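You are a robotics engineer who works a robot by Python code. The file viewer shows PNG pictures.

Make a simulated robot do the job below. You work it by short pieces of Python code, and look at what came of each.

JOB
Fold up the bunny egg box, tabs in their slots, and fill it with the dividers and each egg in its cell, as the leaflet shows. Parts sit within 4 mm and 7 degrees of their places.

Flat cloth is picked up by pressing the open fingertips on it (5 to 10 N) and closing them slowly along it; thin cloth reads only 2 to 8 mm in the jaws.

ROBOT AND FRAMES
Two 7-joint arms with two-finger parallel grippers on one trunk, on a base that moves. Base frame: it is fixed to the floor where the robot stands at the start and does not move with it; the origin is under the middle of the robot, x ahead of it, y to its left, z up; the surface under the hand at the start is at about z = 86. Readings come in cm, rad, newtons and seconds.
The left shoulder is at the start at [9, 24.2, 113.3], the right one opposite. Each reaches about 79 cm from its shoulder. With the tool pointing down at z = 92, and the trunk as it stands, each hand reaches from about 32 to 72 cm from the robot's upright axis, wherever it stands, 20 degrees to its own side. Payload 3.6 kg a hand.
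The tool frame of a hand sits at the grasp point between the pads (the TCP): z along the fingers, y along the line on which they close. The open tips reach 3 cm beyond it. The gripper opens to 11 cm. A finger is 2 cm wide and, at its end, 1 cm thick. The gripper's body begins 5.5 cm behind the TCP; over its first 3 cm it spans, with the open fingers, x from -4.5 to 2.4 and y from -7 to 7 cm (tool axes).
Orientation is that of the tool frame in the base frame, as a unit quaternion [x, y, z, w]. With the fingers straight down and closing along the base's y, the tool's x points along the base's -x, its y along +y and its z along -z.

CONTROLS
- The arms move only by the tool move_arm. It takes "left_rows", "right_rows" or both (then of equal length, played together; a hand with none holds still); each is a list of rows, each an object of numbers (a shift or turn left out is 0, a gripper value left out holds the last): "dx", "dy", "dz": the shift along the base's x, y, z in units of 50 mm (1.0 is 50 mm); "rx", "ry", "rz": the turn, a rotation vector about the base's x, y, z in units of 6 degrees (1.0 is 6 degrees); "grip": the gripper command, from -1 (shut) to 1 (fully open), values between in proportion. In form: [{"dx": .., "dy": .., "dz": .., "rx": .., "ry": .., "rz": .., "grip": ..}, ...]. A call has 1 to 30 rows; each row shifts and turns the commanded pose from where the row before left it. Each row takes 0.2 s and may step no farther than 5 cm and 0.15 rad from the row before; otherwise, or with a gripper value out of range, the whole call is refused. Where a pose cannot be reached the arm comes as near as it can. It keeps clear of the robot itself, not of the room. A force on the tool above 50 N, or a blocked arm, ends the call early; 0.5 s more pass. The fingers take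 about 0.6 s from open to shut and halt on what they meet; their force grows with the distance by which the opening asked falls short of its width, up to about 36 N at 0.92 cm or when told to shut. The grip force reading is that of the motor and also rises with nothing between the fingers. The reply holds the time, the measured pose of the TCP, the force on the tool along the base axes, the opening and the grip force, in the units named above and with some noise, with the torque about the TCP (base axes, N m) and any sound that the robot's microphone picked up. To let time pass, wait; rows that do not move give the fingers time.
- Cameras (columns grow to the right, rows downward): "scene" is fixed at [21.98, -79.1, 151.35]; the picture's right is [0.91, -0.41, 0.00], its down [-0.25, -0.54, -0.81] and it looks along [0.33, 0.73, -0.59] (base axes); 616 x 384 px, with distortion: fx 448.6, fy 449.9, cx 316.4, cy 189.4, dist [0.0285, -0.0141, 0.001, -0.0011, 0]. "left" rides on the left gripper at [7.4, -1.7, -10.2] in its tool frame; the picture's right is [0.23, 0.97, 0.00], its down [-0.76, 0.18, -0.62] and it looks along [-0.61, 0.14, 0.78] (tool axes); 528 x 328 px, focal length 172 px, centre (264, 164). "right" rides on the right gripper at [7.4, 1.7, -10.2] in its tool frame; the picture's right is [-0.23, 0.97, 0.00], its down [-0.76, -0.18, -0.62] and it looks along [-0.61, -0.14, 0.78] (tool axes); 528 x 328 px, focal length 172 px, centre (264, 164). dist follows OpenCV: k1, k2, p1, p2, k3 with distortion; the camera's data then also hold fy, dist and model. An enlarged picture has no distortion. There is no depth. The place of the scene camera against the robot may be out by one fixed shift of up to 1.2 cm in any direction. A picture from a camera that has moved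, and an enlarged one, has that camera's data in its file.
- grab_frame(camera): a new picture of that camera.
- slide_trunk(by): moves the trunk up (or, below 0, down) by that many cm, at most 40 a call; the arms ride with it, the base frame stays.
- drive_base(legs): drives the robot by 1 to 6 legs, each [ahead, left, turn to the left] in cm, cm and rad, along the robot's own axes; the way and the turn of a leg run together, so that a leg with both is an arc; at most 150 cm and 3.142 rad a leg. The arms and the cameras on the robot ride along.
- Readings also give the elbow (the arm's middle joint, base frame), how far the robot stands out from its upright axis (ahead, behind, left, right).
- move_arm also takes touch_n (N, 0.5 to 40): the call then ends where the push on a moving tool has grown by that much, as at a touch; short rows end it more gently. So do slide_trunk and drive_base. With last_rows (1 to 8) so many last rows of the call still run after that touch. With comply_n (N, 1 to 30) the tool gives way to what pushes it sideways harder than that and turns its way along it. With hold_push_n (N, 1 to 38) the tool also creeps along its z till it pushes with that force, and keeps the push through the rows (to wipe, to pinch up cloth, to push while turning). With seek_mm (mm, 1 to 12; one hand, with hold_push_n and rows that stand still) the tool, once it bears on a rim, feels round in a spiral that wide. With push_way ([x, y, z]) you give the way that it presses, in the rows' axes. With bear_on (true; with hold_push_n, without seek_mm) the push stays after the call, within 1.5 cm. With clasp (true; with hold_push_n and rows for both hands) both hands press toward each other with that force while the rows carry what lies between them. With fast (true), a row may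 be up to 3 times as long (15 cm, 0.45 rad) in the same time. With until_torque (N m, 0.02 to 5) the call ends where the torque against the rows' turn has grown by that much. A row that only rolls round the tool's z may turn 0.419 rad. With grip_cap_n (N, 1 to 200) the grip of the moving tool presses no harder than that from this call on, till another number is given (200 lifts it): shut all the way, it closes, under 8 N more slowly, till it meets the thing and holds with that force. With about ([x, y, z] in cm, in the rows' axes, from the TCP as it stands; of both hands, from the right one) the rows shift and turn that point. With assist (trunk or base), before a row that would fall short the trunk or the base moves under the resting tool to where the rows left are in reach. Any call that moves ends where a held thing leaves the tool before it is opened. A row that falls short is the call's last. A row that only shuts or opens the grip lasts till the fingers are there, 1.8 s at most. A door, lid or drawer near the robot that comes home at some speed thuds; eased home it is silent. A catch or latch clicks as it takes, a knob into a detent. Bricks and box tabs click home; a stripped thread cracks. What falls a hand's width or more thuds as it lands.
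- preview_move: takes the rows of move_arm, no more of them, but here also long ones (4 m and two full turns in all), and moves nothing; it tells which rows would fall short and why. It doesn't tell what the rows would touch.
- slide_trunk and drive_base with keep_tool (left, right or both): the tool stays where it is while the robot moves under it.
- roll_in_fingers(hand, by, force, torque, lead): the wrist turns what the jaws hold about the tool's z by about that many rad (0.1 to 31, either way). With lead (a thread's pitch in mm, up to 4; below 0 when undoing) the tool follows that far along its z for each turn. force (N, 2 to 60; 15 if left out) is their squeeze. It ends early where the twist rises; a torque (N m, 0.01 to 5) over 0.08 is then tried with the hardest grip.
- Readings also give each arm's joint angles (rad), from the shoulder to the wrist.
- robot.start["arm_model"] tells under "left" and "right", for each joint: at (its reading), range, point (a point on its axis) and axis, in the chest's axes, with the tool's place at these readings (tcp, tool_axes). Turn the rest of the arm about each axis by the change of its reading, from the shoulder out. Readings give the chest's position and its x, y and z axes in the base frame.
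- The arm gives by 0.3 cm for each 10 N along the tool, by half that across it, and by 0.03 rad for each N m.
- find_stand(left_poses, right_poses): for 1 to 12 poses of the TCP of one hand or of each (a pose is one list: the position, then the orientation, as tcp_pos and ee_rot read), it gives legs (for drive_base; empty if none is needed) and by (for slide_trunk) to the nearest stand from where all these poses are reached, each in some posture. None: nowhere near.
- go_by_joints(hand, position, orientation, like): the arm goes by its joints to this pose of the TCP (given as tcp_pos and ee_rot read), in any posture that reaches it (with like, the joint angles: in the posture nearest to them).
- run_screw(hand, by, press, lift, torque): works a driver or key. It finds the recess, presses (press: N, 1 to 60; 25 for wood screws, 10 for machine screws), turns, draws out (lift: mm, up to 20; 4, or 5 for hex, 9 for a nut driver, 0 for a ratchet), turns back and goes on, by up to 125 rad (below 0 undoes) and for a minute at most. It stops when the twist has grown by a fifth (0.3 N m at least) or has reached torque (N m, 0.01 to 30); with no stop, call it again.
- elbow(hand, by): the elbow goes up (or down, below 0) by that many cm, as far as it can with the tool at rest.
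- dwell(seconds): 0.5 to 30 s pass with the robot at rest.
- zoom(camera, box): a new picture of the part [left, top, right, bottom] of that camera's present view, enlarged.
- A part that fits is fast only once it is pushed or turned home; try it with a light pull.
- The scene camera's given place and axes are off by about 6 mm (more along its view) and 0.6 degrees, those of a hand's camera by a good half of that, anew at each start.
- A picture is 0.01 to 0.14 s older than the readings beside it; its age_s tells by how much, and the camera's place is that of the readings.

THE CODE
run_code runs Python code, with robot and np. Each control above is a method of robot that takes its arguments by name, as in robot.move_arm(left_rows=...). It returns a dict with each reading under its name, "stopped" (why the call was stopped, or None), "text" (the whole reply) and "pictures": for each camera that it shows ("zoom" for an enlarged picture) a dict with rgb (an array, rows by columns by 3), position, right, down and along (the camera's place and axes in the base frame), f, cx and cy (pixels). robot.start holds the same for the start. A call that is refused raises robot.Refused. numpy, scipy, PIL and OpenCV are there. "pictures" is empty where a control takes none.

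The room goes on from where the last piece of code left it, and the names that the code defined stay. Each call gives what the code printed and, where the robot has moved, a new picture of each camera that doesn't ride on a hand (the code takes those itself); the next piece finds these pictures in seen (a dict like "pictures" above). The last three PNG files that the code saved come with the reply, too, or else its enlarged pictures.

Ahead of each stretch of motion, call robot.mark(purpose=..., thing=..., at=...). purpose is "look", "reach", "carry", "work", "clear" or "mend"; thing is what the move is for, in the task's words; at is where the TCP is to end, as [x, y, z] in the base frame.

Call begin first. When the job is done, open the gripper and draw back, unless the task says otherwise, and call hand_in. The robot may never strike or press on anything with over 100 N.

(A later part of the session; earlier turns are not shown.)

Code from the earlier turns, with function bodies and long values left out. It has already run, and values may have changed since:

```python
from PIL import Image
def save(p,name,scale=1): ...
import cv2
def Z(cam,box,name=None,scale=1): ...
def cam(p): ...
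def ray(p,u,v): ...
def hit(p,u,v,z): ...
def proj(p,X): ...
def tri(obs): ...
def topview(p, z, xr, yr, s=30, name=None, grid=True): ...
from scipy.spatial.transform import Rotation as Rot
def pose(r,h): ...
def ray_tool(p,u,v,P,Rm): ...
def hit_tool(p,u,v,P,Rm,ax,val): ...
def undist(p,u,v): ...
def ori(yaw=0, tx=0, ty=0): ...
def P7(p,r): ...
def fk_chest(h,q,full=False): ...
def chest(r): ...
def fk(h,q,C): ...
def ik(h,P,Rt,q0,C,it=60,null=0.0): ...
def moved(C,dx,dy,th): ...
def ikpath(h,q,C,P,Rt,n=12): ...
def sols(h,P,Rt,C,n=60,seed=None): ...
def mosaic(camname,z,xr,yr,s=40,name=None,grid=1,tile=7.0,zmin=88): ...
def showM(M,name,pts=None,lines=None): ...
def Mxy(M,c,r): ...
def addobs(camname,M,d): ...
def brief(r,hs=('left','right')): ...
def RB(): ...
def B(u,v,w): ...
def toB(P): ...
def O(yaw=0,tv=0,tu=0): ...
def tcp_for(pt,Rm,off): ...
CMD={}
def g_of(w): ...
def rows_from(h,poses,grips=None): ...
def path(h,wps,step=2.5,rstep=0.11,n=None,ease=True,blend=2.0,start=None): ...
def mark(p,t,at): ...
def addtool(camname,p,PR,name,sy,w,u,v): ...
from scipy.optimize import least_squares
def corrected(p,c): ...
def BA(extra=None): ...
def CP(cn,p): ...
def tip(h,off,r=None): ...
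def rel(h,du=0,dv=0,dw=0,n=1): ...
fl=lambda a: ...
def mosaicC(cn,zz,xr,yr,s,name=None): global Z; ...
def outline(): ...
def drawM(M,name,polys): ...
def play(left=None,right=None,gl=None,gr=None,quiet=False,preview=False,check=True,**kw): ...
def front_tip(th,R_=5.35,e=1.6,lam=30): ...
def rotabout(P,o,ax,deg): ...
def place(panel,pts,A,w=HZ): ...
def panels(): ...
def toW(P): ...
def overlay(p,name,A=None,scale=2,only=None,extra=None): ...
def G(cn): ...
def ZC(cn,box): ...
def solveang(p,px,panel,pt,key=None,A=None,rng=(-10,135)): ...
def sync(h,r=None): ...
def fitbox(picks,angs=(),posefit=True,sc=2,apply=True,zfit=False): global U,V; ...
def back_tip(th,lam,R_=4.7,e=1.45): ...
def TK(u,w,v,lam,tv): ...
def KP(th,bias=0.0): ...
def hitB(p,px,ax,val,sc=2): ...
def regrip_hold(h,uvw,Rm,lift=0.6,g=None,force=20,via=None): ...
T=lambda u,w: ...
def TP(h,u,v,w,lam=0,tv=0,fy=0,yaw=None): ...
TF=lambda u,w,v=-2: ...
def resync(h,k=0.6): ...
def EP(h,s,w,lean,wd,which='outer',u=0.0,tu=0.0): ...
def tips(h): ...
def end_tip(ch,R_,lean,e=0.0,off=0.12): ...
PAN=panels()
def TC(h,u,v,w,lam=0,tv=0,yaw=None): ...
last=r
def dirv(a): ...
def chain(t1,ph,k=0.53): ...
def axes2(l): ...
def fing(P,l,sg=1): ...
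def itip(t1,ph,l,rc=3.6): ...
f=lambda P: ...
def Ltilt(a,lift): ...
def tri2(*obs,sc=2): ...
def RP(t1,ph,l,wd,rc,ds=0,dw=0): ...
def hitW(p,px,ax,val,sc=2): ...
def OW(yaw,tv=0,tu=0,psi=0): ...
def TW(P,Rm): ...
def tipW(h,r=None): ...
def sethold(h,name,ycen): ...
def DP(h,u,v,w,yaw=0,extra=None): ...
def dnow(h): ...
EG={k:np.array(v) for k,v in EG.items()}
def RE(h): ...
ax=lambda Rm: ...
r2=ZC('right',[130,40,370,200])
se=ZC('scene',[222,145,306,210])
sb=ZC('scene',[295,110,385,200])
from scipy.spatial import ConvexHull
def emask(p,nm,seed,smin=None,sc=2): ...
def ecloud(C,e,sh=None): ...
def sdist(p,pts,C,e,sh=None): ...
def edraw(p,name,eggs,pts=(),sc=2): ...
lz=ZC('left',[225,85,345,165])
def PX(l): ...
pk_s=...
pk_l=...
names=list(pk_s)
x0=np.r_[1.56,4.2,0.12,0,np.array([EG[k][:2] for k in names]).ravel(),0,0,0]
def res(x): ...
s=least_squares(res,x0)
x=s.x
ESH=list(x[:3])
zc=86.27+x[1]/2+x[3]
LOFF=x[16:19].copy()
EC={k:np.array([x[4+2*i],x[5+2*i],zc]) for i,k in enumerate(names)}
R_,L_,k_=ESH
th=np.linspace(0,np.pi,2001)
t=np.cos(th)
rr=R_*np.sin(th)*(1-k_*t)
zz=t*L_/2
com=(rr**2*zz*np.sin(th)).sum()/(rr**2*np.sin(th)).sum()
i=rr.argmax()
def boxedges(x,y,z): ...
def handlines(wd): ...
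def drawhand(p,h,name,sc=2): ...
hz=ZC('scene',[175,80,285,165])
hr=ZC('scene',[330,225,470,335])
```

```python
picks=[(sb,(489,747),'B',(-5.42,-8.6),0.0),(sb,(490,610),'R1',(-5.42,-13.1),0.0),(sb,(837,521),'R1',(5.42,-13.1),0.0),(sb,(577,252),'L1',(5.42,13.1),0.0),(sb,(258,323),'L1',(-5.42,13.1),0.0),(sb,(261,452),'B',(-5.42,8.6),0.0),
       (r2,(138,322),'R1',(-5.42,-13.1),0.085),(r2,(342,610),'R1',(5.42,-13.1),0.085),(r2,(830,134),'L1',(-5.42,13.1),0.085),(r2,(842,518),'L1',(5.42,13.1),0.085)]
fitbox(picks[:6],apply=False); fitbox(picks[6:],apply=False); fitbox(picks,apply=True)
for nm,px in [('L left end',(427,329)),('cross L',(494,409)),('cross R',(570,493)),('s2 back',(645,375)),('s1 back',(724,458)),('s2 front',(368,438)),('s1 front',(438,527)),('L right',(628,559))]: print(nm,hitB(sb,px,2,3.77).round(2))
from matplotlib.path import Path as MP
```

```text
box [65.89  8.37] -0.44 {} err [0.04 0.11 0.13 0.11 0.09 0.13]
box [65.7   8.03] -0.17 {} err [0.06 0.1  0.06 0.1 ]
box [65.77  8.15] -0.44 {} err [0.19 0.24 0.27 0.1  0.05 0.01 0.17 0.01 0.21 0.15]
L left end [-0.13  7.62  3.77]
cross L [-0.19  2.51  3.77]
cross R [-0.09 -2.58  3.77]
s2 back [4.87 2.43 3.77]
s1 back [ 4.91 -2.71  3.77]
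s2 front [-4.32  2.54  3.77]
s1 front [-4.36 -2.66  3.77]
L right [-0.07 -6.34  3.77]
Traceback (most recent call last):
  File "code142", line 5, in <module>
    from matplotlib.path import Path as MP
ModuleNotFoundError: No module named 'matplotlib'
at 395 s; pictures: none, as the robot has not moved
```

```python
Kp=np.array([[v,u-5.38+0.085] for u,v in PAN['K']],np.float32); print(Kp.round(1).tolist())
def gridbox(x,y,z,st=0.35):
    g=[np.linspace(a,b,max(2,int(abs(b-a)/st)+1)) for a,b in (x,y,z)]; P=np.array(np.meshgrid(*g,indexing='ij')).reshape(3,-1).T
    m=np.zeros(len(P),bool)
    for k in range(3): m|=(P[:,k]==g[k][0])|(P[:,k]==g[k][-1])
    return P[m]
def fingerpts():
    out=[]
    for d in np.r_[0,0.1,0.2,0.35,0.5,np.arange(0.8,2.4,0.3),2.4,np.arange(2.7,8.5,0.4)]:
        T=0.62+0.45*np.sqrt(1-(1-min(d,0.5)/0.5)**2) if d<2.39 else (1.5 if d<4.2 else 1.3); hw=0.97 if d>0.15 else 0.9; r=0.2
        ring=[(x,y) for x in (-hw,hw) for y in np.linspace(0,T-r,4)]+[(x,y) for x in np.linspace(-hw+r,hw-r,6) for y in (0,T)]+[(s*(hw-r+r*.707),T-r+r*.707) for s in (1,-1)]
        out+=[(x-0.03,y,2.94-d) for x,y in ring]
    return np.array(out)
FP=fingerpts()
BODY=np.vstack([gridbox((-2.45,2.45),(-5.65,5.65),(-10.3,-5.5)),gridbox((-4.5,-2.4),(-1.9,1.9),(-10.4,-6.0)),gridbox((6.2,10.3),(-3.6,0.2),(-13.4,-9.2)),gridbox((-3.4,3.4),(-3.4,3.4),(-16,-10.3),0.6)])
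def handpts(wd): return np.vstack([FP+[0,wd/2,0],FP*[1,-1,1]-[0,wd/2,0]]),BODY
def sdbox(P,x,y,z):
    c=np.array([np.mean(x),np.mean(y),np.mean(z)]); h=np.abs([x[1]-x[0],y[1]-y[0],z[1]-z[0]])/2; q=np.abs(P-c)-h
    return np.linalg.norm(np.maximum(q,0),axis=1)+np.minimum(q.max(1),0)
from scipy import ndimage
KM=np.zeros((500,500),np.uint8); cv2.fillPoly(KM,[np.round((Kp+[12.5,2])*20).astype(np.int32)],1); KD=ndimage.distance_transform_edt(1-KM)/20
UD=-0.12
def clear(P):
    d={'div':np.minimum.reduce([sdbox(P,(UD-.115,UD+.115),(-7.7,7.7),(0,3.77)),sdbox(P,(-5.2,5.0),(2.485,2.715),(0,3.77)),sdbox(P,(-5.2,5.0),(-2.715,-2.485),(0,3.77))]),
       'front':sdbox(P,(-5.47,-5.3),(-8.3,8.3),(0,5.35)),'end':np.minimum(sdbox(P,(-5.4,5.4),(7.86,8.6),(0,4.76)),sdbox(P,(-5.4,5.4),(-8.6,-7.86),(0,4.76)))}
    k=ndimage.map_coordinates(KD,[(P[:,2]+2)*20,(P[:,1]+12.5)*20],order=1,mode='nearest'); du=np.abs(P[:,0]-5.385)-0.085
    d['bunny']=np.where(k>0,np.hypot(k,np.maximum(du,0)),np.where(P[:,0]>5.385,-0.085-(P[:,0]-5.385)*(P[:,0]<5.8),du)); d['bunny']=np.where((k==0)&(P[:,0]>5.8),du,d['bunny'])
    return {n:float(v.min()) for n,v in d.items()}
CELL=dict(red=(-2.7,-5.28,45),orange=(-2.7,0,-45),green=(-2.7,5.28,45),blue=(2.7,-5.28,-45),yellow=(2.7,0,45),pink=(2.7,5.28,-45))
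def RH(yaw,h):  # box frame: hand at yaw, leaning by h toward d (the way the egg points)
    return Rot.from_euler('z',yaw,degrees=True)*ori(0,0,h)
def relpose(nm,h,ox,dl,w,du=0,dv=0):
    u,v,yaw=CELL[nm]; d=np.r_[dirv(yaw),0]; Cw=np.array([u+du,v+dv,w])-0.31*d; Rm=RH(yaw,h)
    return Cw-Rm.apply([ox,0,2.94+dl]),Rm
def score(nm,h,ox,dl,w,du=0,dv=0,wd=3.55):
    P,Rm=relpose(nm,h,ox,dl,w,du,dv); F,Bd=handpts(wd); return clear(P+Rm.apply(F)),clear(P+Rm.apply(Bd))
import itertools,time
t0=time.time()
for nm in CELL:
    best=[]
    for h in ((-5,0,5,10,15) if CELL[nm][0]<0 else (-15,-20,-25,-30,-35,-40)):
        u,v,_=CELL[nm]
        if min(score(nm,h,0,0.45,3.6)[1].values())<0.15: continue
        for ox in (-0.5,-0.25,0,0.25,0.5):
            du=-np.sign(u)*0.1; dv=-np.sign(v)*0.1; F=handpts(3.55)[0]
            for w in np.arange(2.4,5.6,0.1):
                P,Rm=relpose(nm,h,ox,0.45,w,du,dv); c=clear(P+Rm.apply(F))
                if min(c.values())>0.1: best.append((round(w,2),h,ox,round(min(score(nm,h,ox,0.45,w,du,dv)[1].values()),2))); break
    print(nm,sorted(best)[:9])
print(time.time()-t0)
```

```text
[[-8.199999809265137, 0.10000000149011612], [8.199999809265137, 0.10000000149011612], [8.199999809265137, 4.800000190734863], [4.400000095367432, 4.800000190734863], [4.199999809265137, 6.5], [3.4000000953674316, 7.699999809265137], [2.4000000953674316, 8.5], [3.200000047683716, 9.899999618530273], [3.700000047683716, 11.699999809265137], [3.5999999046325684, 13.699999809265137], [2.799999952316284, 15.0], [1.5, 13.699999809265137], [0.800000011920929, 11.699999809265137], [0.6000000238418579, 9.100000381469727], [-0.6000000238418579, 9.100000381469727], [-0.800000011920929, 11.699999809265137], [-1.5, 13.699999809265137], [-2.799999952316284, 15.0], [-3.5999999046325684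, 13.699999809265137], [-3.700000047683716, 11.699999809265137], [-3.200000047683716, 9.899999618530273], [-2.4000000953674316, 8.5], [-3.4000000953674316, 7.699999809265137], [-4.199999809265137, 6.5], [-4.400000095367432, 4.800000190734863], [-8.199999809265137, 4.800000190734863]]
red [(np.float64(3.4), -5, 0.5, 3.84), (np.float64(3.5), 0, 0.5, 3.24), (np.float64(3.5), 5, 0.25, 2.69), (np.float64(3.6), 5, 0.5, 2.53), (np.float64(3.6), 10, 0.25, 2.02), (np.float64(3.7), 10, 0.5, 1.88), (np.float64(3.7), 15, 0.25, 1.26), (np.float64(3.9), 15, 0.5, 1.27), (np.float64(4.6), 15, 0, 1.68)]
orange [(np.float64(3.4), -5, 0.5, 2.59), (np.float64(3.5), 0, 0.5, 2.04), (np.float64(3.5), 5, 0.25, 1.56), (np.float64(3.6), 5, 0.5, 1.41), (np.float64(3.6), 10, 0.25, 1.01), (np.float64(3.7), 10, 0.5, 0.89), (np.float64(3.7), 15, 0.25, 0.61), (np.float64(3.9), 15, 0.5, 0.53), (np.float64(4.6), 15, 0, 0.83)]
green [(np.float64(4.1), -5, 0.5, 2.59), (np.float64(4.2), 5, 0.25, 1.6), (np.float64(4.3), 0, 0.5, 2.04), (np.float64(4.4), 10, 0.25, 1.1), (np.float64(4.5), 5, 0.5, 1.45), (np.float64(4.6), 10, 0.5, 1.05), (np.float64(4.6), 15, 0, 1.0), (np.float64(4.6), 15, 0.25, 0.98), (np.float64(4.7), 0, 0.25, 2.21)]
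blue [(np.float64(3.5), -25, 0.5, 0.49), (np.float64(3.6), -30, 0.5, 0.68), (np.float64(3.7), -40, 0.5, 1.37), (np.float64(3.7), -35, 0.5, 0.84), (np.float64(3.7), -25, 0.25, 0.66), (np.float64(3.8), -35, 0.25, 0.97), (np.float64(3.8), -30, 0.25, 0.73), (np.float64(3.9), -40, 0.25, 1.5), (np.float64(3.9), -25, 0, 0.71)]
yellow [(np.float64(3.5), -25, 0.5, 0.7), (np.float64(3.5), -20, 0.5, 0.01), (np.float64(3.6), -35, 0.5, 2.29), (np.float64(3.6), -30, 0.5, 1.5), (np.float64(3.6), -20, 0.25, 0.17), (np.float64(3.7), -40, 0.5, 3.06), (np.float64(3.7), -25, 0.25, 0.94), (np.float64(3.8), -35, 0.25, 2.49), (np.float64(3.8), -30, 0.25, 1.72)]
pink [(np.float64(4.2), -15, 0.5, 1.19), (np.float64(4.3), -25, 0.5, 2.99), (np.float64(4.3), -20, 0.5, 2.12), (np.float64(4.4), -15, 0.25, 1.46), (np.float64(4.5), -30, 0.5, 3.93), (np.float64(4.5), -20, 0.25, 2.38), (np.float64(4.6), -40, 0.5, 4.81), (np.float64(4.6), -35, 0.5, 4.82), (np.float64(4.6), -25, 0.25, 3.28)]
4.842236042022705
at 395 s; pictures: none, as the robot has not moved
```

```python
pts=np.array([hitW(lz,px,2,87.15+LOFF[2]) for px in [(271,160),(522,205),(300,134),(360,124),(430,136),(490,165)]])[:,:2]
f_=least_squares(lambda x:np.linalg.norm(pts-x[:2],axis=1)-x[2],[45.2,17.5,1.4]); print('hole',f_.x.round(2),f_.fun.round(2))
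RHOLE=1.47
def inside(P):  # egg frame, z along the axis; >0 outside
    R_,L_,k=ESH; t=np.clip(P[:,2]/(L_/2),-1,1); return np.where(np.abs(P[:,2])<L_/2,np.hypot(P[:,0],P[:,1])-R_*np.sqrt(1-t*t)*(1-k*t),1.0)
a_=np.linspace(0,2*np.pi,120); RIM=np.c_[RHOLE*np.cos(a_),RHOLE*np.sin(a_),np.zeros(120)]
def seat(tilt):
    Rq=Rot.from_euler('y',tilt,degrees=True); e=Rq.apply([0,0,1]); low=-ecloud([0,0,0],e)[:,2].min(); best=None
    for dx in np.arange(-0.2,0.7,0.02):
        lo,hi=low-0.86,2.5
        if inside(Rq.inv().apply(RIM-[dx,0,lo])).min()>=0: z=lo
        else:
            for _ in range(14):
                m=(lo+hi)/2
                if inside(Rq.inv().apply(RIM-[dx,0,m])).min()>=0: hi=m
                else: lo=m
            z=hi
        if best is None or z<best[1]-1e-4: best=(dx,z)
    C=np.array([best[0],0,best[1]]); return C,C-0.31*e,(C-0.13*e)[2]
SEAT={}
for t_ in (0,10,20,30,40,50,60,70,80,90,100):
    C,Cw,zc_=seat(t_); SEAT[t_]=Cw; print(t_,C.round(2),'widest',Cw.round(2),'com z',zc_.round(3))
```

```text
hole [45.2  17.6   1.58] [ 0.02  0.02 -0.06  0.04  0.03 -0.06]
0 [-0.06  0.    1.26] widest [-0.06  0.    0.95] com z 1.13
10 [0.02 0.   1.25] widest [-0.03  0.    0.95] com z 1.123
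20 [0.12 0.   1.23] widest [0.01 0.   0.93] com z 1.104
30 [0.22 0.   1.19] widest [0.06 0.   0.92] com z 1.073
40 [0.3  0.   1.13] widest [0.1  0.   0.89] com z 1.027
50 [0.34 0.   1.09] widest [0.1  0.   0.89] com z 1.005
60 [0.36 0.   1.1 ] widest [0.09 0.   0.94] com z 1.035
70 [0.34 0.   1.1 ] widest [0.05 0.   1.  ] com z 1.06
80 [0.28 0.   1.12] widest [-0.03  0.    1.06] com z 1.092
90 [0.16 0.   1.13] widest [-0.15  0.    1.13] com z 1.134
100 [-0.    0.    1.16] widest [-0.31  0.    1.22] com z 1.184
at 395 s; pictures: none, as the robot has not moved
```

```python
def GP(Cw,Rm,ox=0.4,dl=0.45): return (np.array(Cw)-Rm.apply([ox-0.08,-0.03,2.94+dl]),Rm)
def RE(h): return OW(-90,h,0,0)
CW={k:v+LOFF-[0,0,0.31] for k,v in EC.items()}
def stroke(Cw,t,h1=50,dl=0.1):
    n=int(np.ceil(t/7.5))+1; s=np.linspace(0,1,n+1)[1:]; s=0.6*s+0.4*(3*s**2-2*s**3)
    return [GP(Cw+[0,-0.1*x,0.15*np.sin(np.pi*x)+0.03*x],RE(h1-t*x),0.4,dl) for x in s]
Cw=CW['red']; print(Cw)
test=path('left',[GP(Cw,RE(50),0.4,0.1)],step=2)+stroke(Cw,70)
play(left=test,preview=True)
def world_rel(nm,h,w,ox=0.4,dl=0.45,du=0,dv=0):
    u,v,yaw=CELL[nm]; d=np.r_[dirv(yaw),0]; return GP(B(*(np.array([u+du,v+dv,w])-0.31*d)),RB()*RH(yaw,h),ox,dl)
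for nm,h in (('red',0),('orange',0),('green',0),('blue',-25),('yellow',-25),('pink',-15)):
    T=world_rel(nm,h,3.6); Cw=CW[nm]
    ps=path('left',[GP(Cw+[0,0,3],RE(50)),GP(Cw+[2,0,8],RE(35)),(T[0]+[0,0,5],T[1]),T],step=4,rstep=0.2)
    print(nm,len(ps),robot.preview_move(left_rows=rows_from('left',ps))['text'])
```

```text
[45.21535388 17.48110098 88.19549182]
every row is in reach
red 21 every row is in reach
orange 14 every row is in reach
green 24 every row is in reach
blue 14 every row is in reach
yellow 23 every row is in reach
pink 15 every row is in reach
at 395 s; pictures: scene
```

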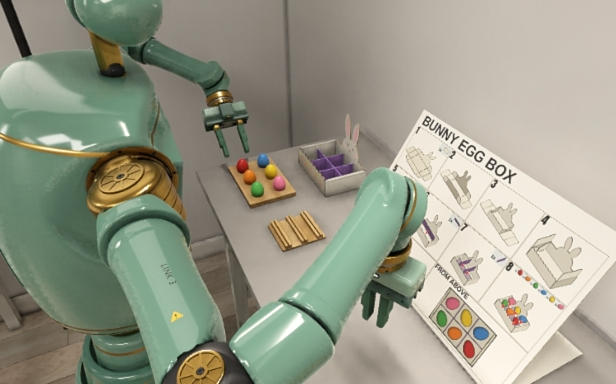

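```python
def snap(p,C,e,sh=None,n=72,rng=5):
    """edge points near the model's outline"""
    img=cv2.GaussianBlur(np.asarray(p['rgb']).astype(np.float32),(0,0),0.8)
    q=proj(p,ecloud(C,e)); q=q[ConvexHull(q).vertices]; q=np.vstack([q,q[:1]]); s=np.r_[0,np.cumsum(np.linalg.norm(np.diff(q,axis=0),axis=1))]
    f=lambda t:np.c_[np.interp(t%s[-1],s,q[:,0]),np.interp(t%s[-1],s,q[:,1])]
    t=np.linspace(0,s[-1],n,endpoint=False); P=f(t); T=f(t+2)-f(t-2); T/=np.linalg.norm(T,axis=1)[:,None]; N=np.c_[T[:,1],-T[:,0]]
    ds=np.arange(-rng-3,rng+3.01,0.25); out=[]
    for a,b in zip(P,N):
        X=a+ds[:,None]*b; V=np.stack([ndimage.map_coordinates(img[...,k],[X[:,1],X[:,0]],order=1,mode='nearest') for k in range(3)],1)
        g=np.linalg.norm(V[8:]-V[:-8],axis=1); g[:8]=0; g[-8:]=0; i=g.argmax()
        out.append(np.r_[X[i+4],g[i],V[max(i-6,0)],V[min(i+14,len(V)-1)]])
    return np.array(out)
def iscol(rgb,nm):
    hsv=cv2.cvtColor(np.clip(rgb,0,255).astype(np.uint8)[None],cv2.COLOR_RGB2HSV)[0].astype(int); a,b=dict(red=(170,6),orange=(5,19),yellow=(18,34),green=(42,85),blue=(92,118),pink=(155,179))[nm]
    H=hsv[:,0]; return (((H>=a)&(H<=b)) if a<b else ((H>=a)|(H<=b)))&(hsv[:,1]>dict(red=110,orange=150,yellow=150,green=90,blue=60,pink=60)[nm])
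def isfinger(rgb):
    r,g,b=rgb.T; return (g>r*1.15)&(g>b*1.02)&(g<135)&(b>0.55*g)
def efit(ps,nm,C,e,free='xyzab',zmin=None,prior=0.05,rngs=(12,6,3),name=None):
    C=np.array(C,float); e=np.array(e,float)/np.linalg.norm(e); C0,e0=C.copy(),e.copy()
    b1=np.cross(e0,[0,0,1]) if abs(e0[2])<0.9 else np.cross(e0,[0,1,0]); b1/=np.linalg.norm(b1); b2=np.cross(b1,e0)
    wt=np.array([prior if k in free else 30 for k in 'xyzab'])*[1,1,1,2,2]; x=np.zeros(5)
    un=lambda x:(C0+x[:3],(e0+x[3]*b1+x[4]*b2)/np.linalg.norm(e0+x[3]*b1+x[4]*b2))
    for rg in rngs:
        PT=[]
        for p in ps:
            S=snap(p,*un(x),rng=rg); ok=(S[:,2]>10)&iscol(S[:,3:6],nm)&~iscol(S[:,6:9],nm)&~isfinger(S[:,6:9])
            if zmin is not None:
                for i in np.where(ok)[0]:
                    o,d=ray(p,*S[i,:2]); ok[i]=(o+d*((un(x)[0]-o)@d))[2]>zmin
            PT.append(S[ok,:2])
        s=least_squares(lambda x:np.concatenate([sdist(p,Q,*un(x)) for p,Q in zip(ps,PT) if len(Q)]+[x*wt]),x,loss='cauchy',f_scale=0.03,diff_step=None); x=s.x
    C,e=un(x)
    if name:
        for i,(p,Q) in enumerate(zip(ps,PT)): edraw(p,f'{name}{i}.png',[(C,e)],[np.repeat(Q,2,0)])
    return C,e,[len(Q) for Q in PT]
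def zoomat(cn,X,half):
    p=robot.grab_frame(camera=cn)['pictures'][cn]; q=proj(p,np.array(X,float)[None])[0]; H,Wd=p['rgb'].shape[:2]
    return ZC(cn,[int(max(0,q[0]-1.6*half)),int(max(0,q[1]-half)),int(min(Wd,q[0]+1.6*half)),int(min(H,q[1]+half))])
def intool(X):
    P,Rm=pose(last,'left'); return Rm.inv().apply(np.array(X)-P)
resync('left',1.0)
Cw=CW['red']; T=GP(Cw,RE(50),0.4,0.1)
ps=path('left',[GP(Cw,RE(50),0.4,1.6),T],step=1.2,blend=0.6)
mark('reach','red egg',T[0])
r=play(left=ps,gl=[None,g_of(3.9)])
pe=zoomat('left',Cw,36)
C,e,n=efit([pe],'red',Cw+[0,0,0.31],[0,0,1],'xz',zmin=87.6,name='e'); print(C.round(2),n,'in tool',intool(C-0.31*e).round(2))
```

```text
t=396.2 stopped=None
 left: p=[45.42, 19.51, 90.34] q=[0.639, 0.643, -0.297, 0.299] F=[-0.6, -0.1, 0.2] M=[0.02, -0.01, -0.01] w=3.88 gf=0.0
 right: p=[48.9, -41.98, 98.48] q=[-0.257, 0.966, 0.001, -0.003] F=[0.0, -0.6, 0.2] M=[0.01, 0.0, -0.01] w=1.33 gf=0.0 
 left joints allow a turn about the tool's z of: [3.316, -3.665]
[45.31 17.48 88.57] [22] in tool [ 0.29 -0.13  2.89]
at 396 s; pictures: scene, e0.png
```

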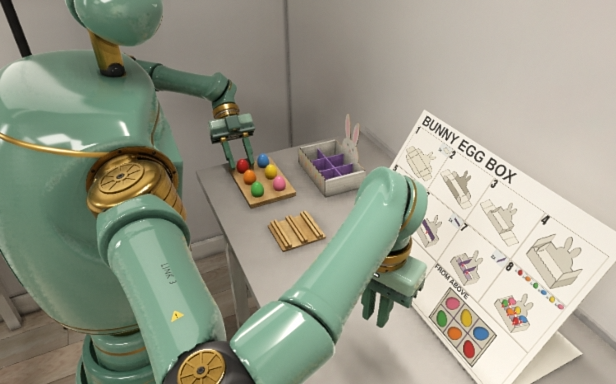

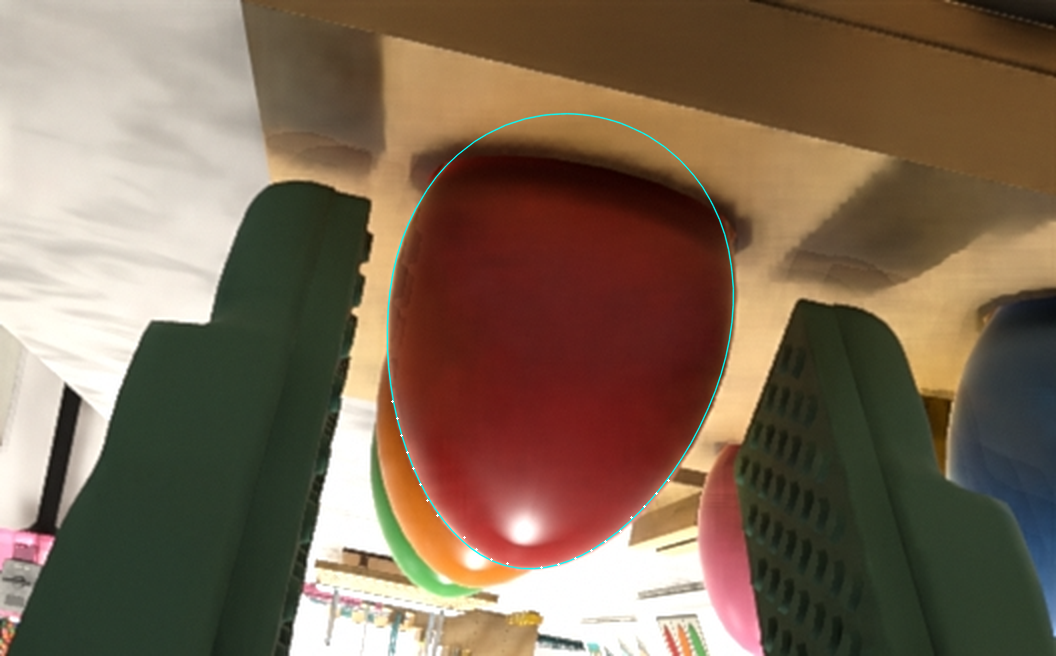

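```python
resync('left',1.0)
Cw=C-0.31*e; Cw[0]+=0.02; T=GP(Cw,RE(50),0.35,0.0)
mark('reach','red egg',T[0])
r=play(left=[T]*3,gl=-1,grip_cap_n=8,quiet=True); print(last['left_width'],last['left_finger_force'],last['left_contact_force'])
def stroke(Cw,t,h1=50,ox=0.35,dl=0.0):
    n=int(np.ceil(t/7.0))+1; s=np.linspace(0,1,n+1)[1:]; s=0.6*s+0.4*(3*s**2-2*s**3)
    return [GP(Cw+[0,-0.08*x,0.15*np.sin(np.pi*x)+0.03*x],RE(h1-t*x),ox,dl) for x in s]
st=stroke(Cw,46)
mark('work','red egg (tip it in its socket)',st[-1][0])
r=play(left=st); print(intool(Cw))
pe=zoomat('left',Cw,36); save(pe,'e0.png',2)
ps_=zoomat('scene',Cw,22); save(ps_,'e1.png',2)
```

```text
2.93 9.1 [0.6, -1.0, 1.2]
t=399.2 stopped=None
 left: p=[45.27, 17.27, 91.28] q=[0.707, 0.706, -0.025, 0.024] F=[-0.3, -3.6, -0.3] M=[-0.09, 0.03, 0.02] w=2.88 gf=8.7
 right: p=[48.87, -42.01, 98.49] q=[-0.257, 0.966, 0.001, -0.003] F=[0.6, 0.5, 0.0] M=[-0.03, 0.01, -0.01] w=1.33 gf=0.1 
 left joints allow a turn about the tool's z of: [4.014, -2.443]
[0.42010993 0.06025944 3.00135149]
at 399 s; pictures: scene, e0.png, e1.png
```

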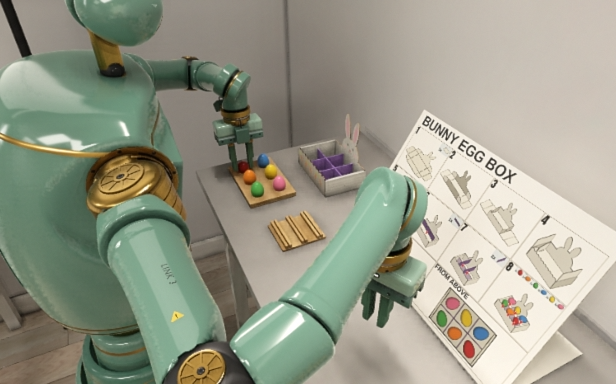

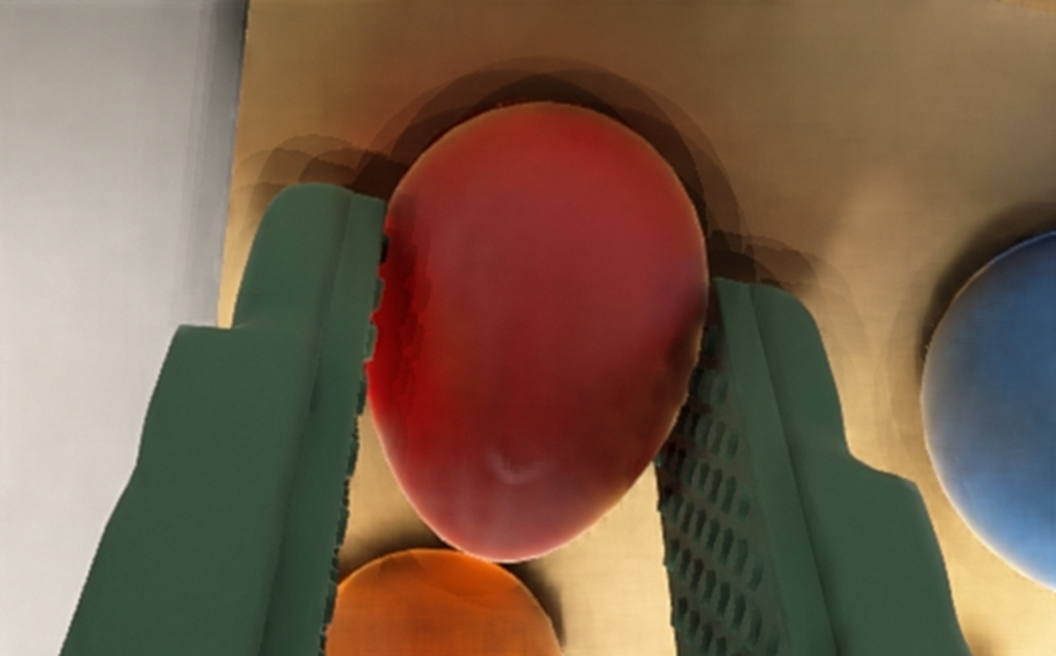

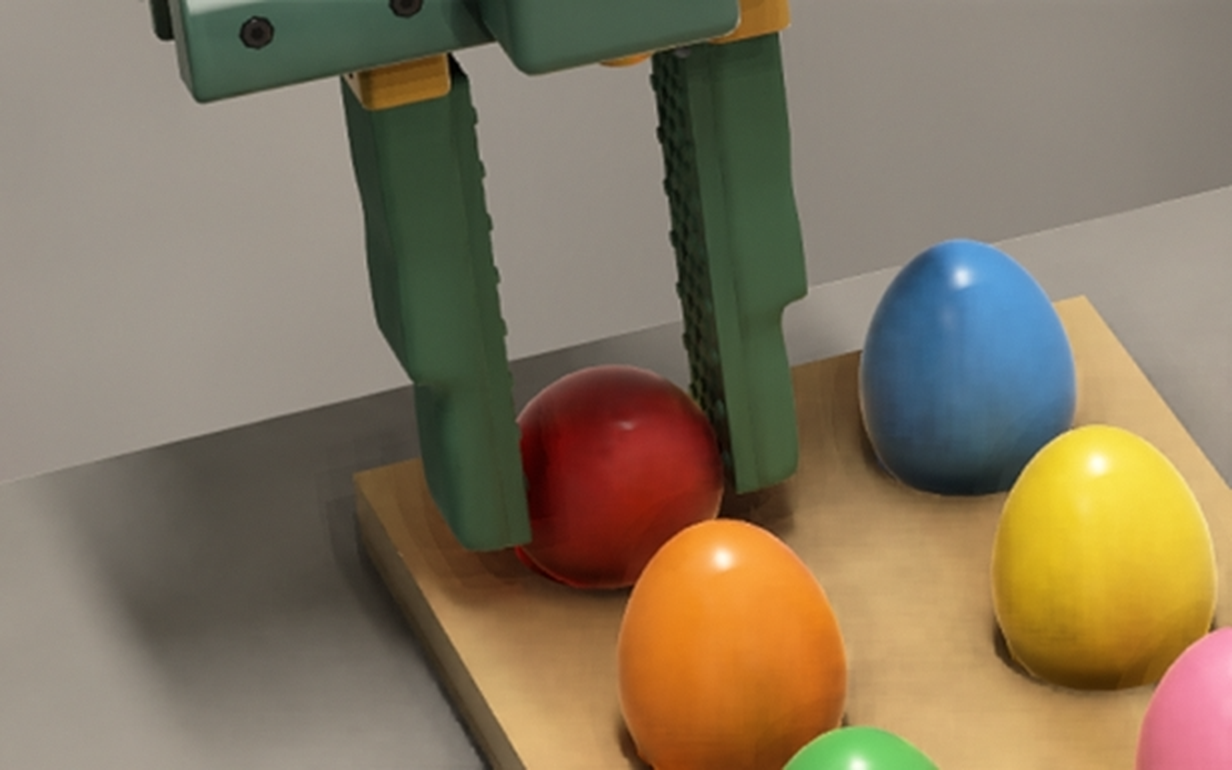

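```python
Cw2=Cw+[0,-0.15,-0.1]
def back(Cw_a,Cw_b,h0,h1=50,ox=0.4,dl=0.45):
    n=int(np.ceil(abs(h1-h0)/7.0))+1; s=np.linspace(0,1,n+1)[1:]; s=0.6*s+0.4*(3*s**2-2*s**3)
    return [GP(Cw_a+(Cw_b-Cw_a)*x,RE(h0+(h1-h0)*x),ox,dl*x) for x in s]
ps=[CMD['left']]*2+back(Cw+[0,-0.08,0.03],Cw2,4)
mark('reach','red egg (grip it crosswise)',ps[-1][0])
r=play(left=ps,gl=g_of(3.9))
pe=zoomat('left',Cw,36); ps_=zoomat('scene',Cw,22)
e0=np.array([0,-np.sin(np.radians(46)),np.cos(np.radians(46))])
C,e,n=efit([pe],'red',Cw2+0.31*e0,e0,'xzab',zmin=87.5,name='e'); print(C.round(2),e.round(3),'tilt',np.degrees(np.arccos(e[2])).round(1),n,'in tool',intool(C-0.31*e).round(2))
edraw(ps_,'e1.png',[(C-LOFF,e)])
```

```text
t=401.7 stopped=None
 left: p=[45.17, 19.85, 90.52] q=[0.643, 0.638, -0.299, 0.299] F=[0.3, 0.3, -0.6] M=[0.03, 0.03, -0.01] w=3.92 gf=0.0
 right: p=[48.77, -42.01, 98.38] q=[-0.257, 0.966, 0.001, -0.003] F=[-0.5, -0.1, 0.6] M=[0.0, -0.01, 0.03] w=1.33 gf=0.0 
 left joints allow a turn about the tool's z of: [3.316, -3.84]
[45.1  17.11 88.32] [-0.083 -0.574  0.815] tilt 35.4 [20] in tool [ 0.23 -0.03  3.54]
at 402 s; pictures: scene, e0.png, e1.png
```

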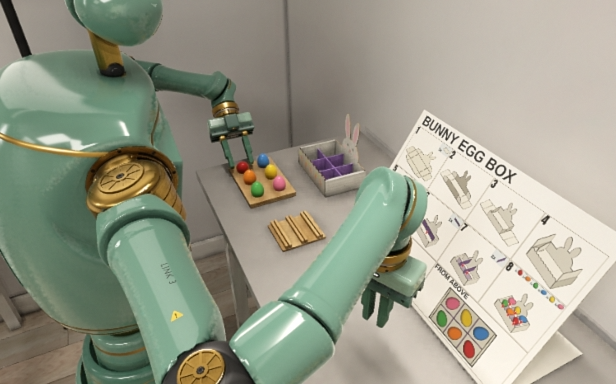

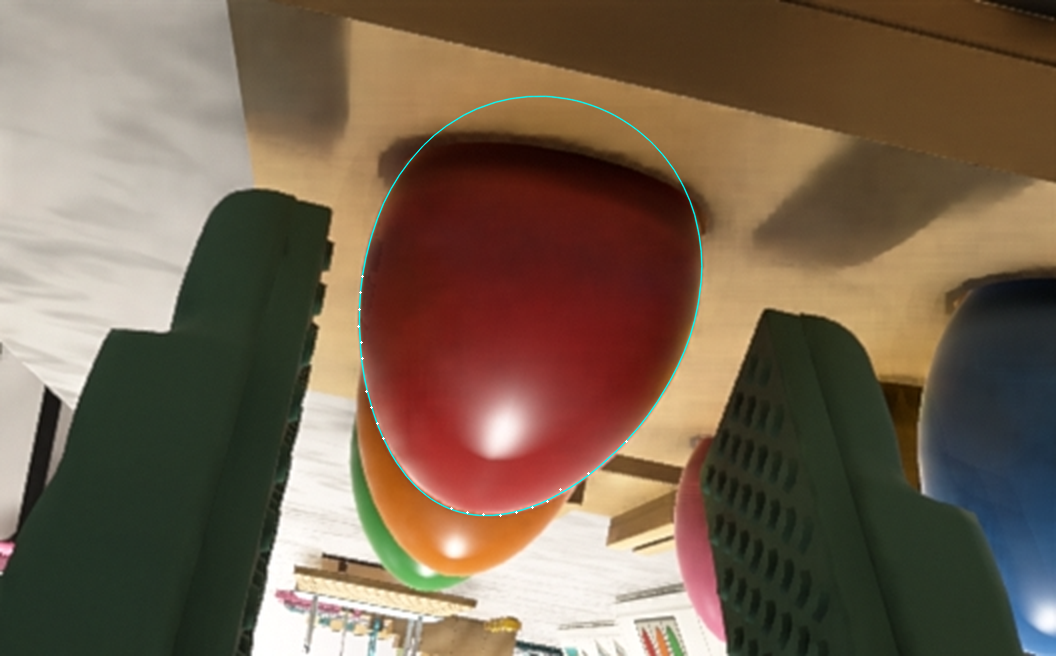

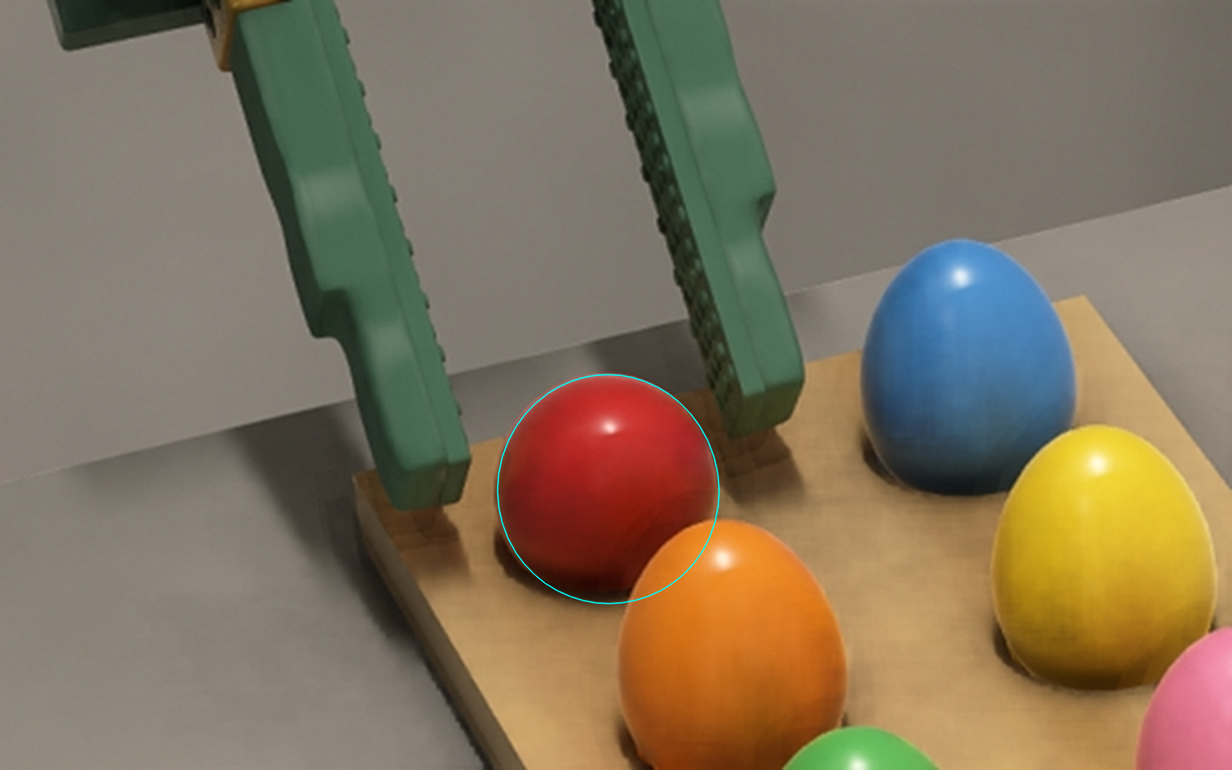

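```python
def sh_(p,off): q=dict(p); q['position']=np.array(p['position'])+off; return q
def efit(ps,nm,C,e,free='xyzab',zmin=None,prior=0.05,rngs=(10,5,2.5),name=None):
    C=np.array(C,float); e=np.array(e,float)/np.linalg.norm(e); C0,e0=C.copy(),e.copy()
    b1=np.cross(e0,[0,0,1]) if abs(e0[2])<0.95 else np.cross(e0,[0,1,0]); b1/=np.linalg.norm(b1); b2=np.cross(b1,e0)
    wt=np.array([prior if k in free else 30 for k in 'xyzab'])*[1,1,1,2,2]; x=np.zeros(5)
    un=lambda x:(C0+x[:3],(e0+x[3]*b1+x[4]*b2)/np.linalg.norm(e0+x[3]*b1+x[4]*b2))
    for it,rg in enumerate(rngs):
        PT=[]
        for p in ps:
            S=snap(p,*un(x),rng=rg,n=90); a,b=S[:,3:6],S[:,6:9]
            ok=(S[:,2]>7)&~isfinger(b)&~isfinger(a) if nm!='green' else (S[:,2]>7)
            if it==0: ok&=iscol(a,nm)&~iscol(b,nm)
            if zmin is not None:
                for i in np.where(ok)[0]:
                    o,d=ray(p,*S[i,:2]); ok[i]=(o+d*((un(x)[0]-o)@d))[2]>zmin
            PT.append(S[ok,:2])
        s=least_squares(lambda x:np.concatenate([sdist(p,Q,*un(x)) for p,Q in zip(ps,PT) if len(Q)]+[x*wt]),x,loss='cauchy',f_scale=0.02); x=s.x
    C,e=un(x)
    if name:
        for i,(p,Q) in enumerate(zip(ps,PT)): edraw(p,f'{name}{i}.png',[(C,e)],[np.repeat(Q,2,0)])
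    return C,e,[len(Q) for Q in PT]
for t0 in (30,40,50):
    e0=np.array([0,-np.sin(np.radians(t0)),np.cos(np.radians(t0))])
    C,e,n=efit([pe,sh_(ps_,LOFF)],'red',Cw2+0.31*e0,e0,'xyzab',zmin=87.55,name='e'); print(C.round(2),e.round(3),'tilt',np.degrees(np.arccos(e[2])).round(1),n,'in tool',intool(C-0.31*e).round(2))
```

```text
[45.1  17.13 88.33] [-0.065 -0.583  0.81 ] tilt 35.9 [56, 59] in tool [ 0.24 -0.04  3.51]
[45.1  17.13 88.33] [-0.066 -0.583  0.809] tilt 36.0 [55, 59] in tool [ 0.24 -0.04  3.51]
[45.1  17.13 88.33] [-0.064 -0.585  0.808] tilt 36.1 [55, 59] in tool [ 0.24 -0.04  3.51]
at 402 s; pictures: e0.png, e1.png
```

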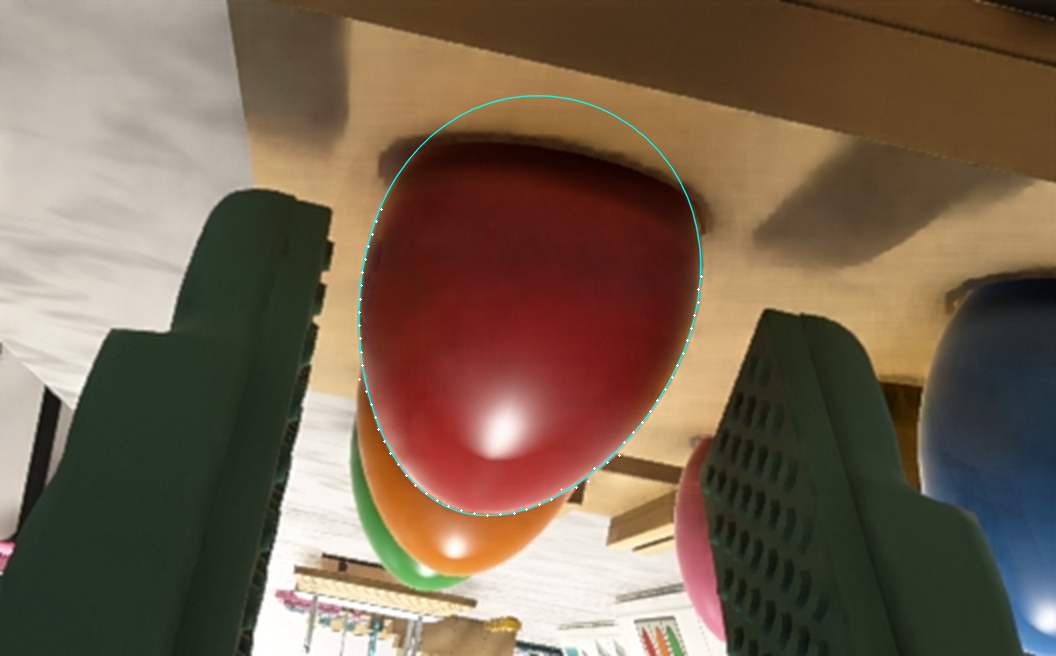

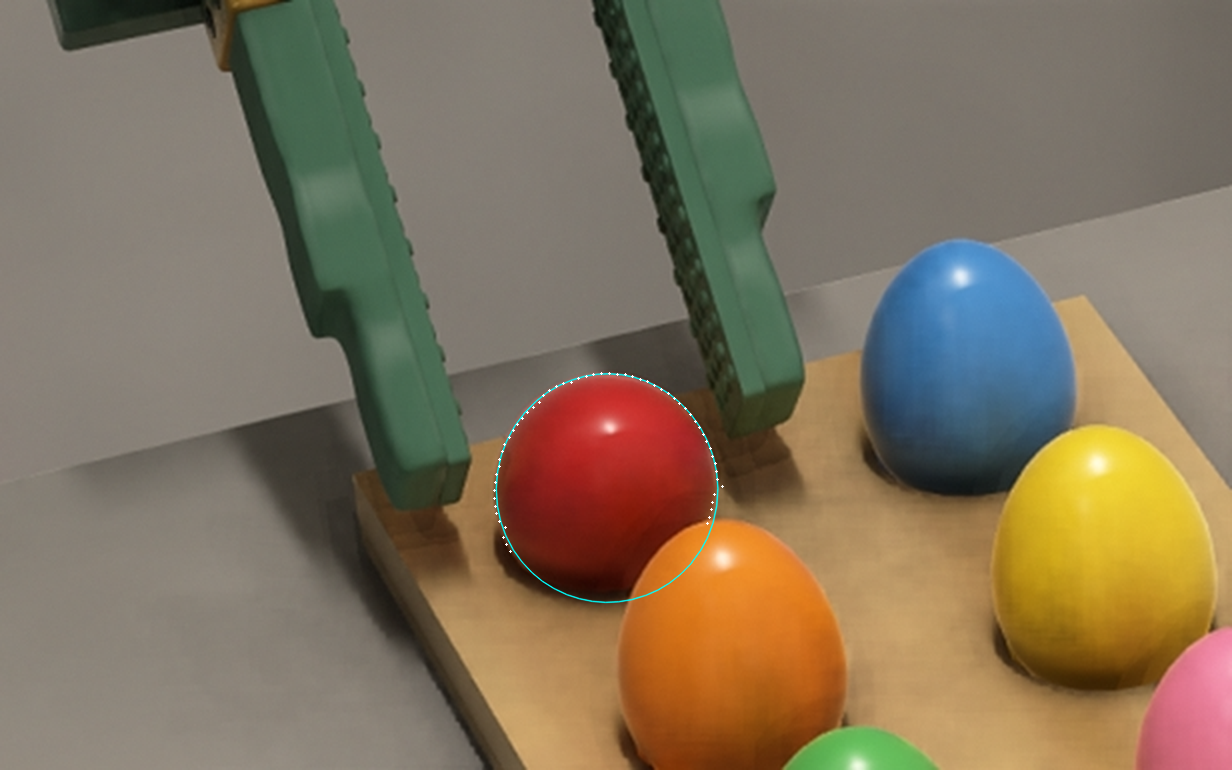

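```python
def alignR(Rm,e):
    z=Rm.apply([0,0,1]); y=np.cross(z,e); y/=np.linalg.norm(y); y*=np.sign(y@Rm.apply([0,1,0])); return Rot.from_matrix(np.c_[np.cross(y,z),y,z])
resync('left',1.0)
R2=alignR(RE(57),e); Cw=C-0.31*e; T=GP(Cw,R2,0.38,0.42)
ps=path('left',[T],step=1,n=2)+[T]*3
mark('reach','red egg (grip it crosswise)',T[0])
r=play(left=ps,gl=[None,None,-1],grip_cap_n=8,quiet=True); print(last['left_width'],last['left_finger_force'],last['left_contact_force'],intool(Cw).round(2))
mark('carry','red egg',T[0]+[0,0,1.5])
r=play(left=[(T[0]+[0,0,z],R2) for z in (0.25,0.8,1.5)]); 
pe=zoomat('left',Cw+[0,0,1.5],36); ps_=zoomat('scene',Cw+[0,0,1.5],22)
C,e,n=efit([pe,sh_(ps_,LOFF)],'red',C+[0,0,1.5],e,'xyzab',zmin=87.55,name='e'); Rm=pose(last,'left')[1]
print(C.round(2),n,'in tool',intool(C-0.31*e).round(2),Rm.inv().apply(e).round(3))
```

```text
2.96 7.3 [-0.7, 0.2, 0.4] [ 0.48 -0.21  3.4 ]
t=405.0 stopped=None
 left: p=[45.16, 19.86, 91.73] q=[0.639, 0.601, -0.329, 0.349] F=[0.1, -0.3, 0.5] M=[0.0, 0.0, -0.01] w=2.96 gf=7.8
 right: p=[48.78, -42.02, 98.37] q=[-0.257, 0.966, 0.001, -0.003] F=[-0.2, 0.1, 0.1] M=[-0.01, 0.03, 0.01] w=1.33 gf=0.0 
 left joints allow a turn about the tool's z of: [3.316, -4.014]
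[45.07 17.03 89.94] [82, 89] in tool [ 0.28 -0.08  3.36] [-1.    -0.021 -0.018]
at 405 s; pictures: scene, e0.png, e1.png
```

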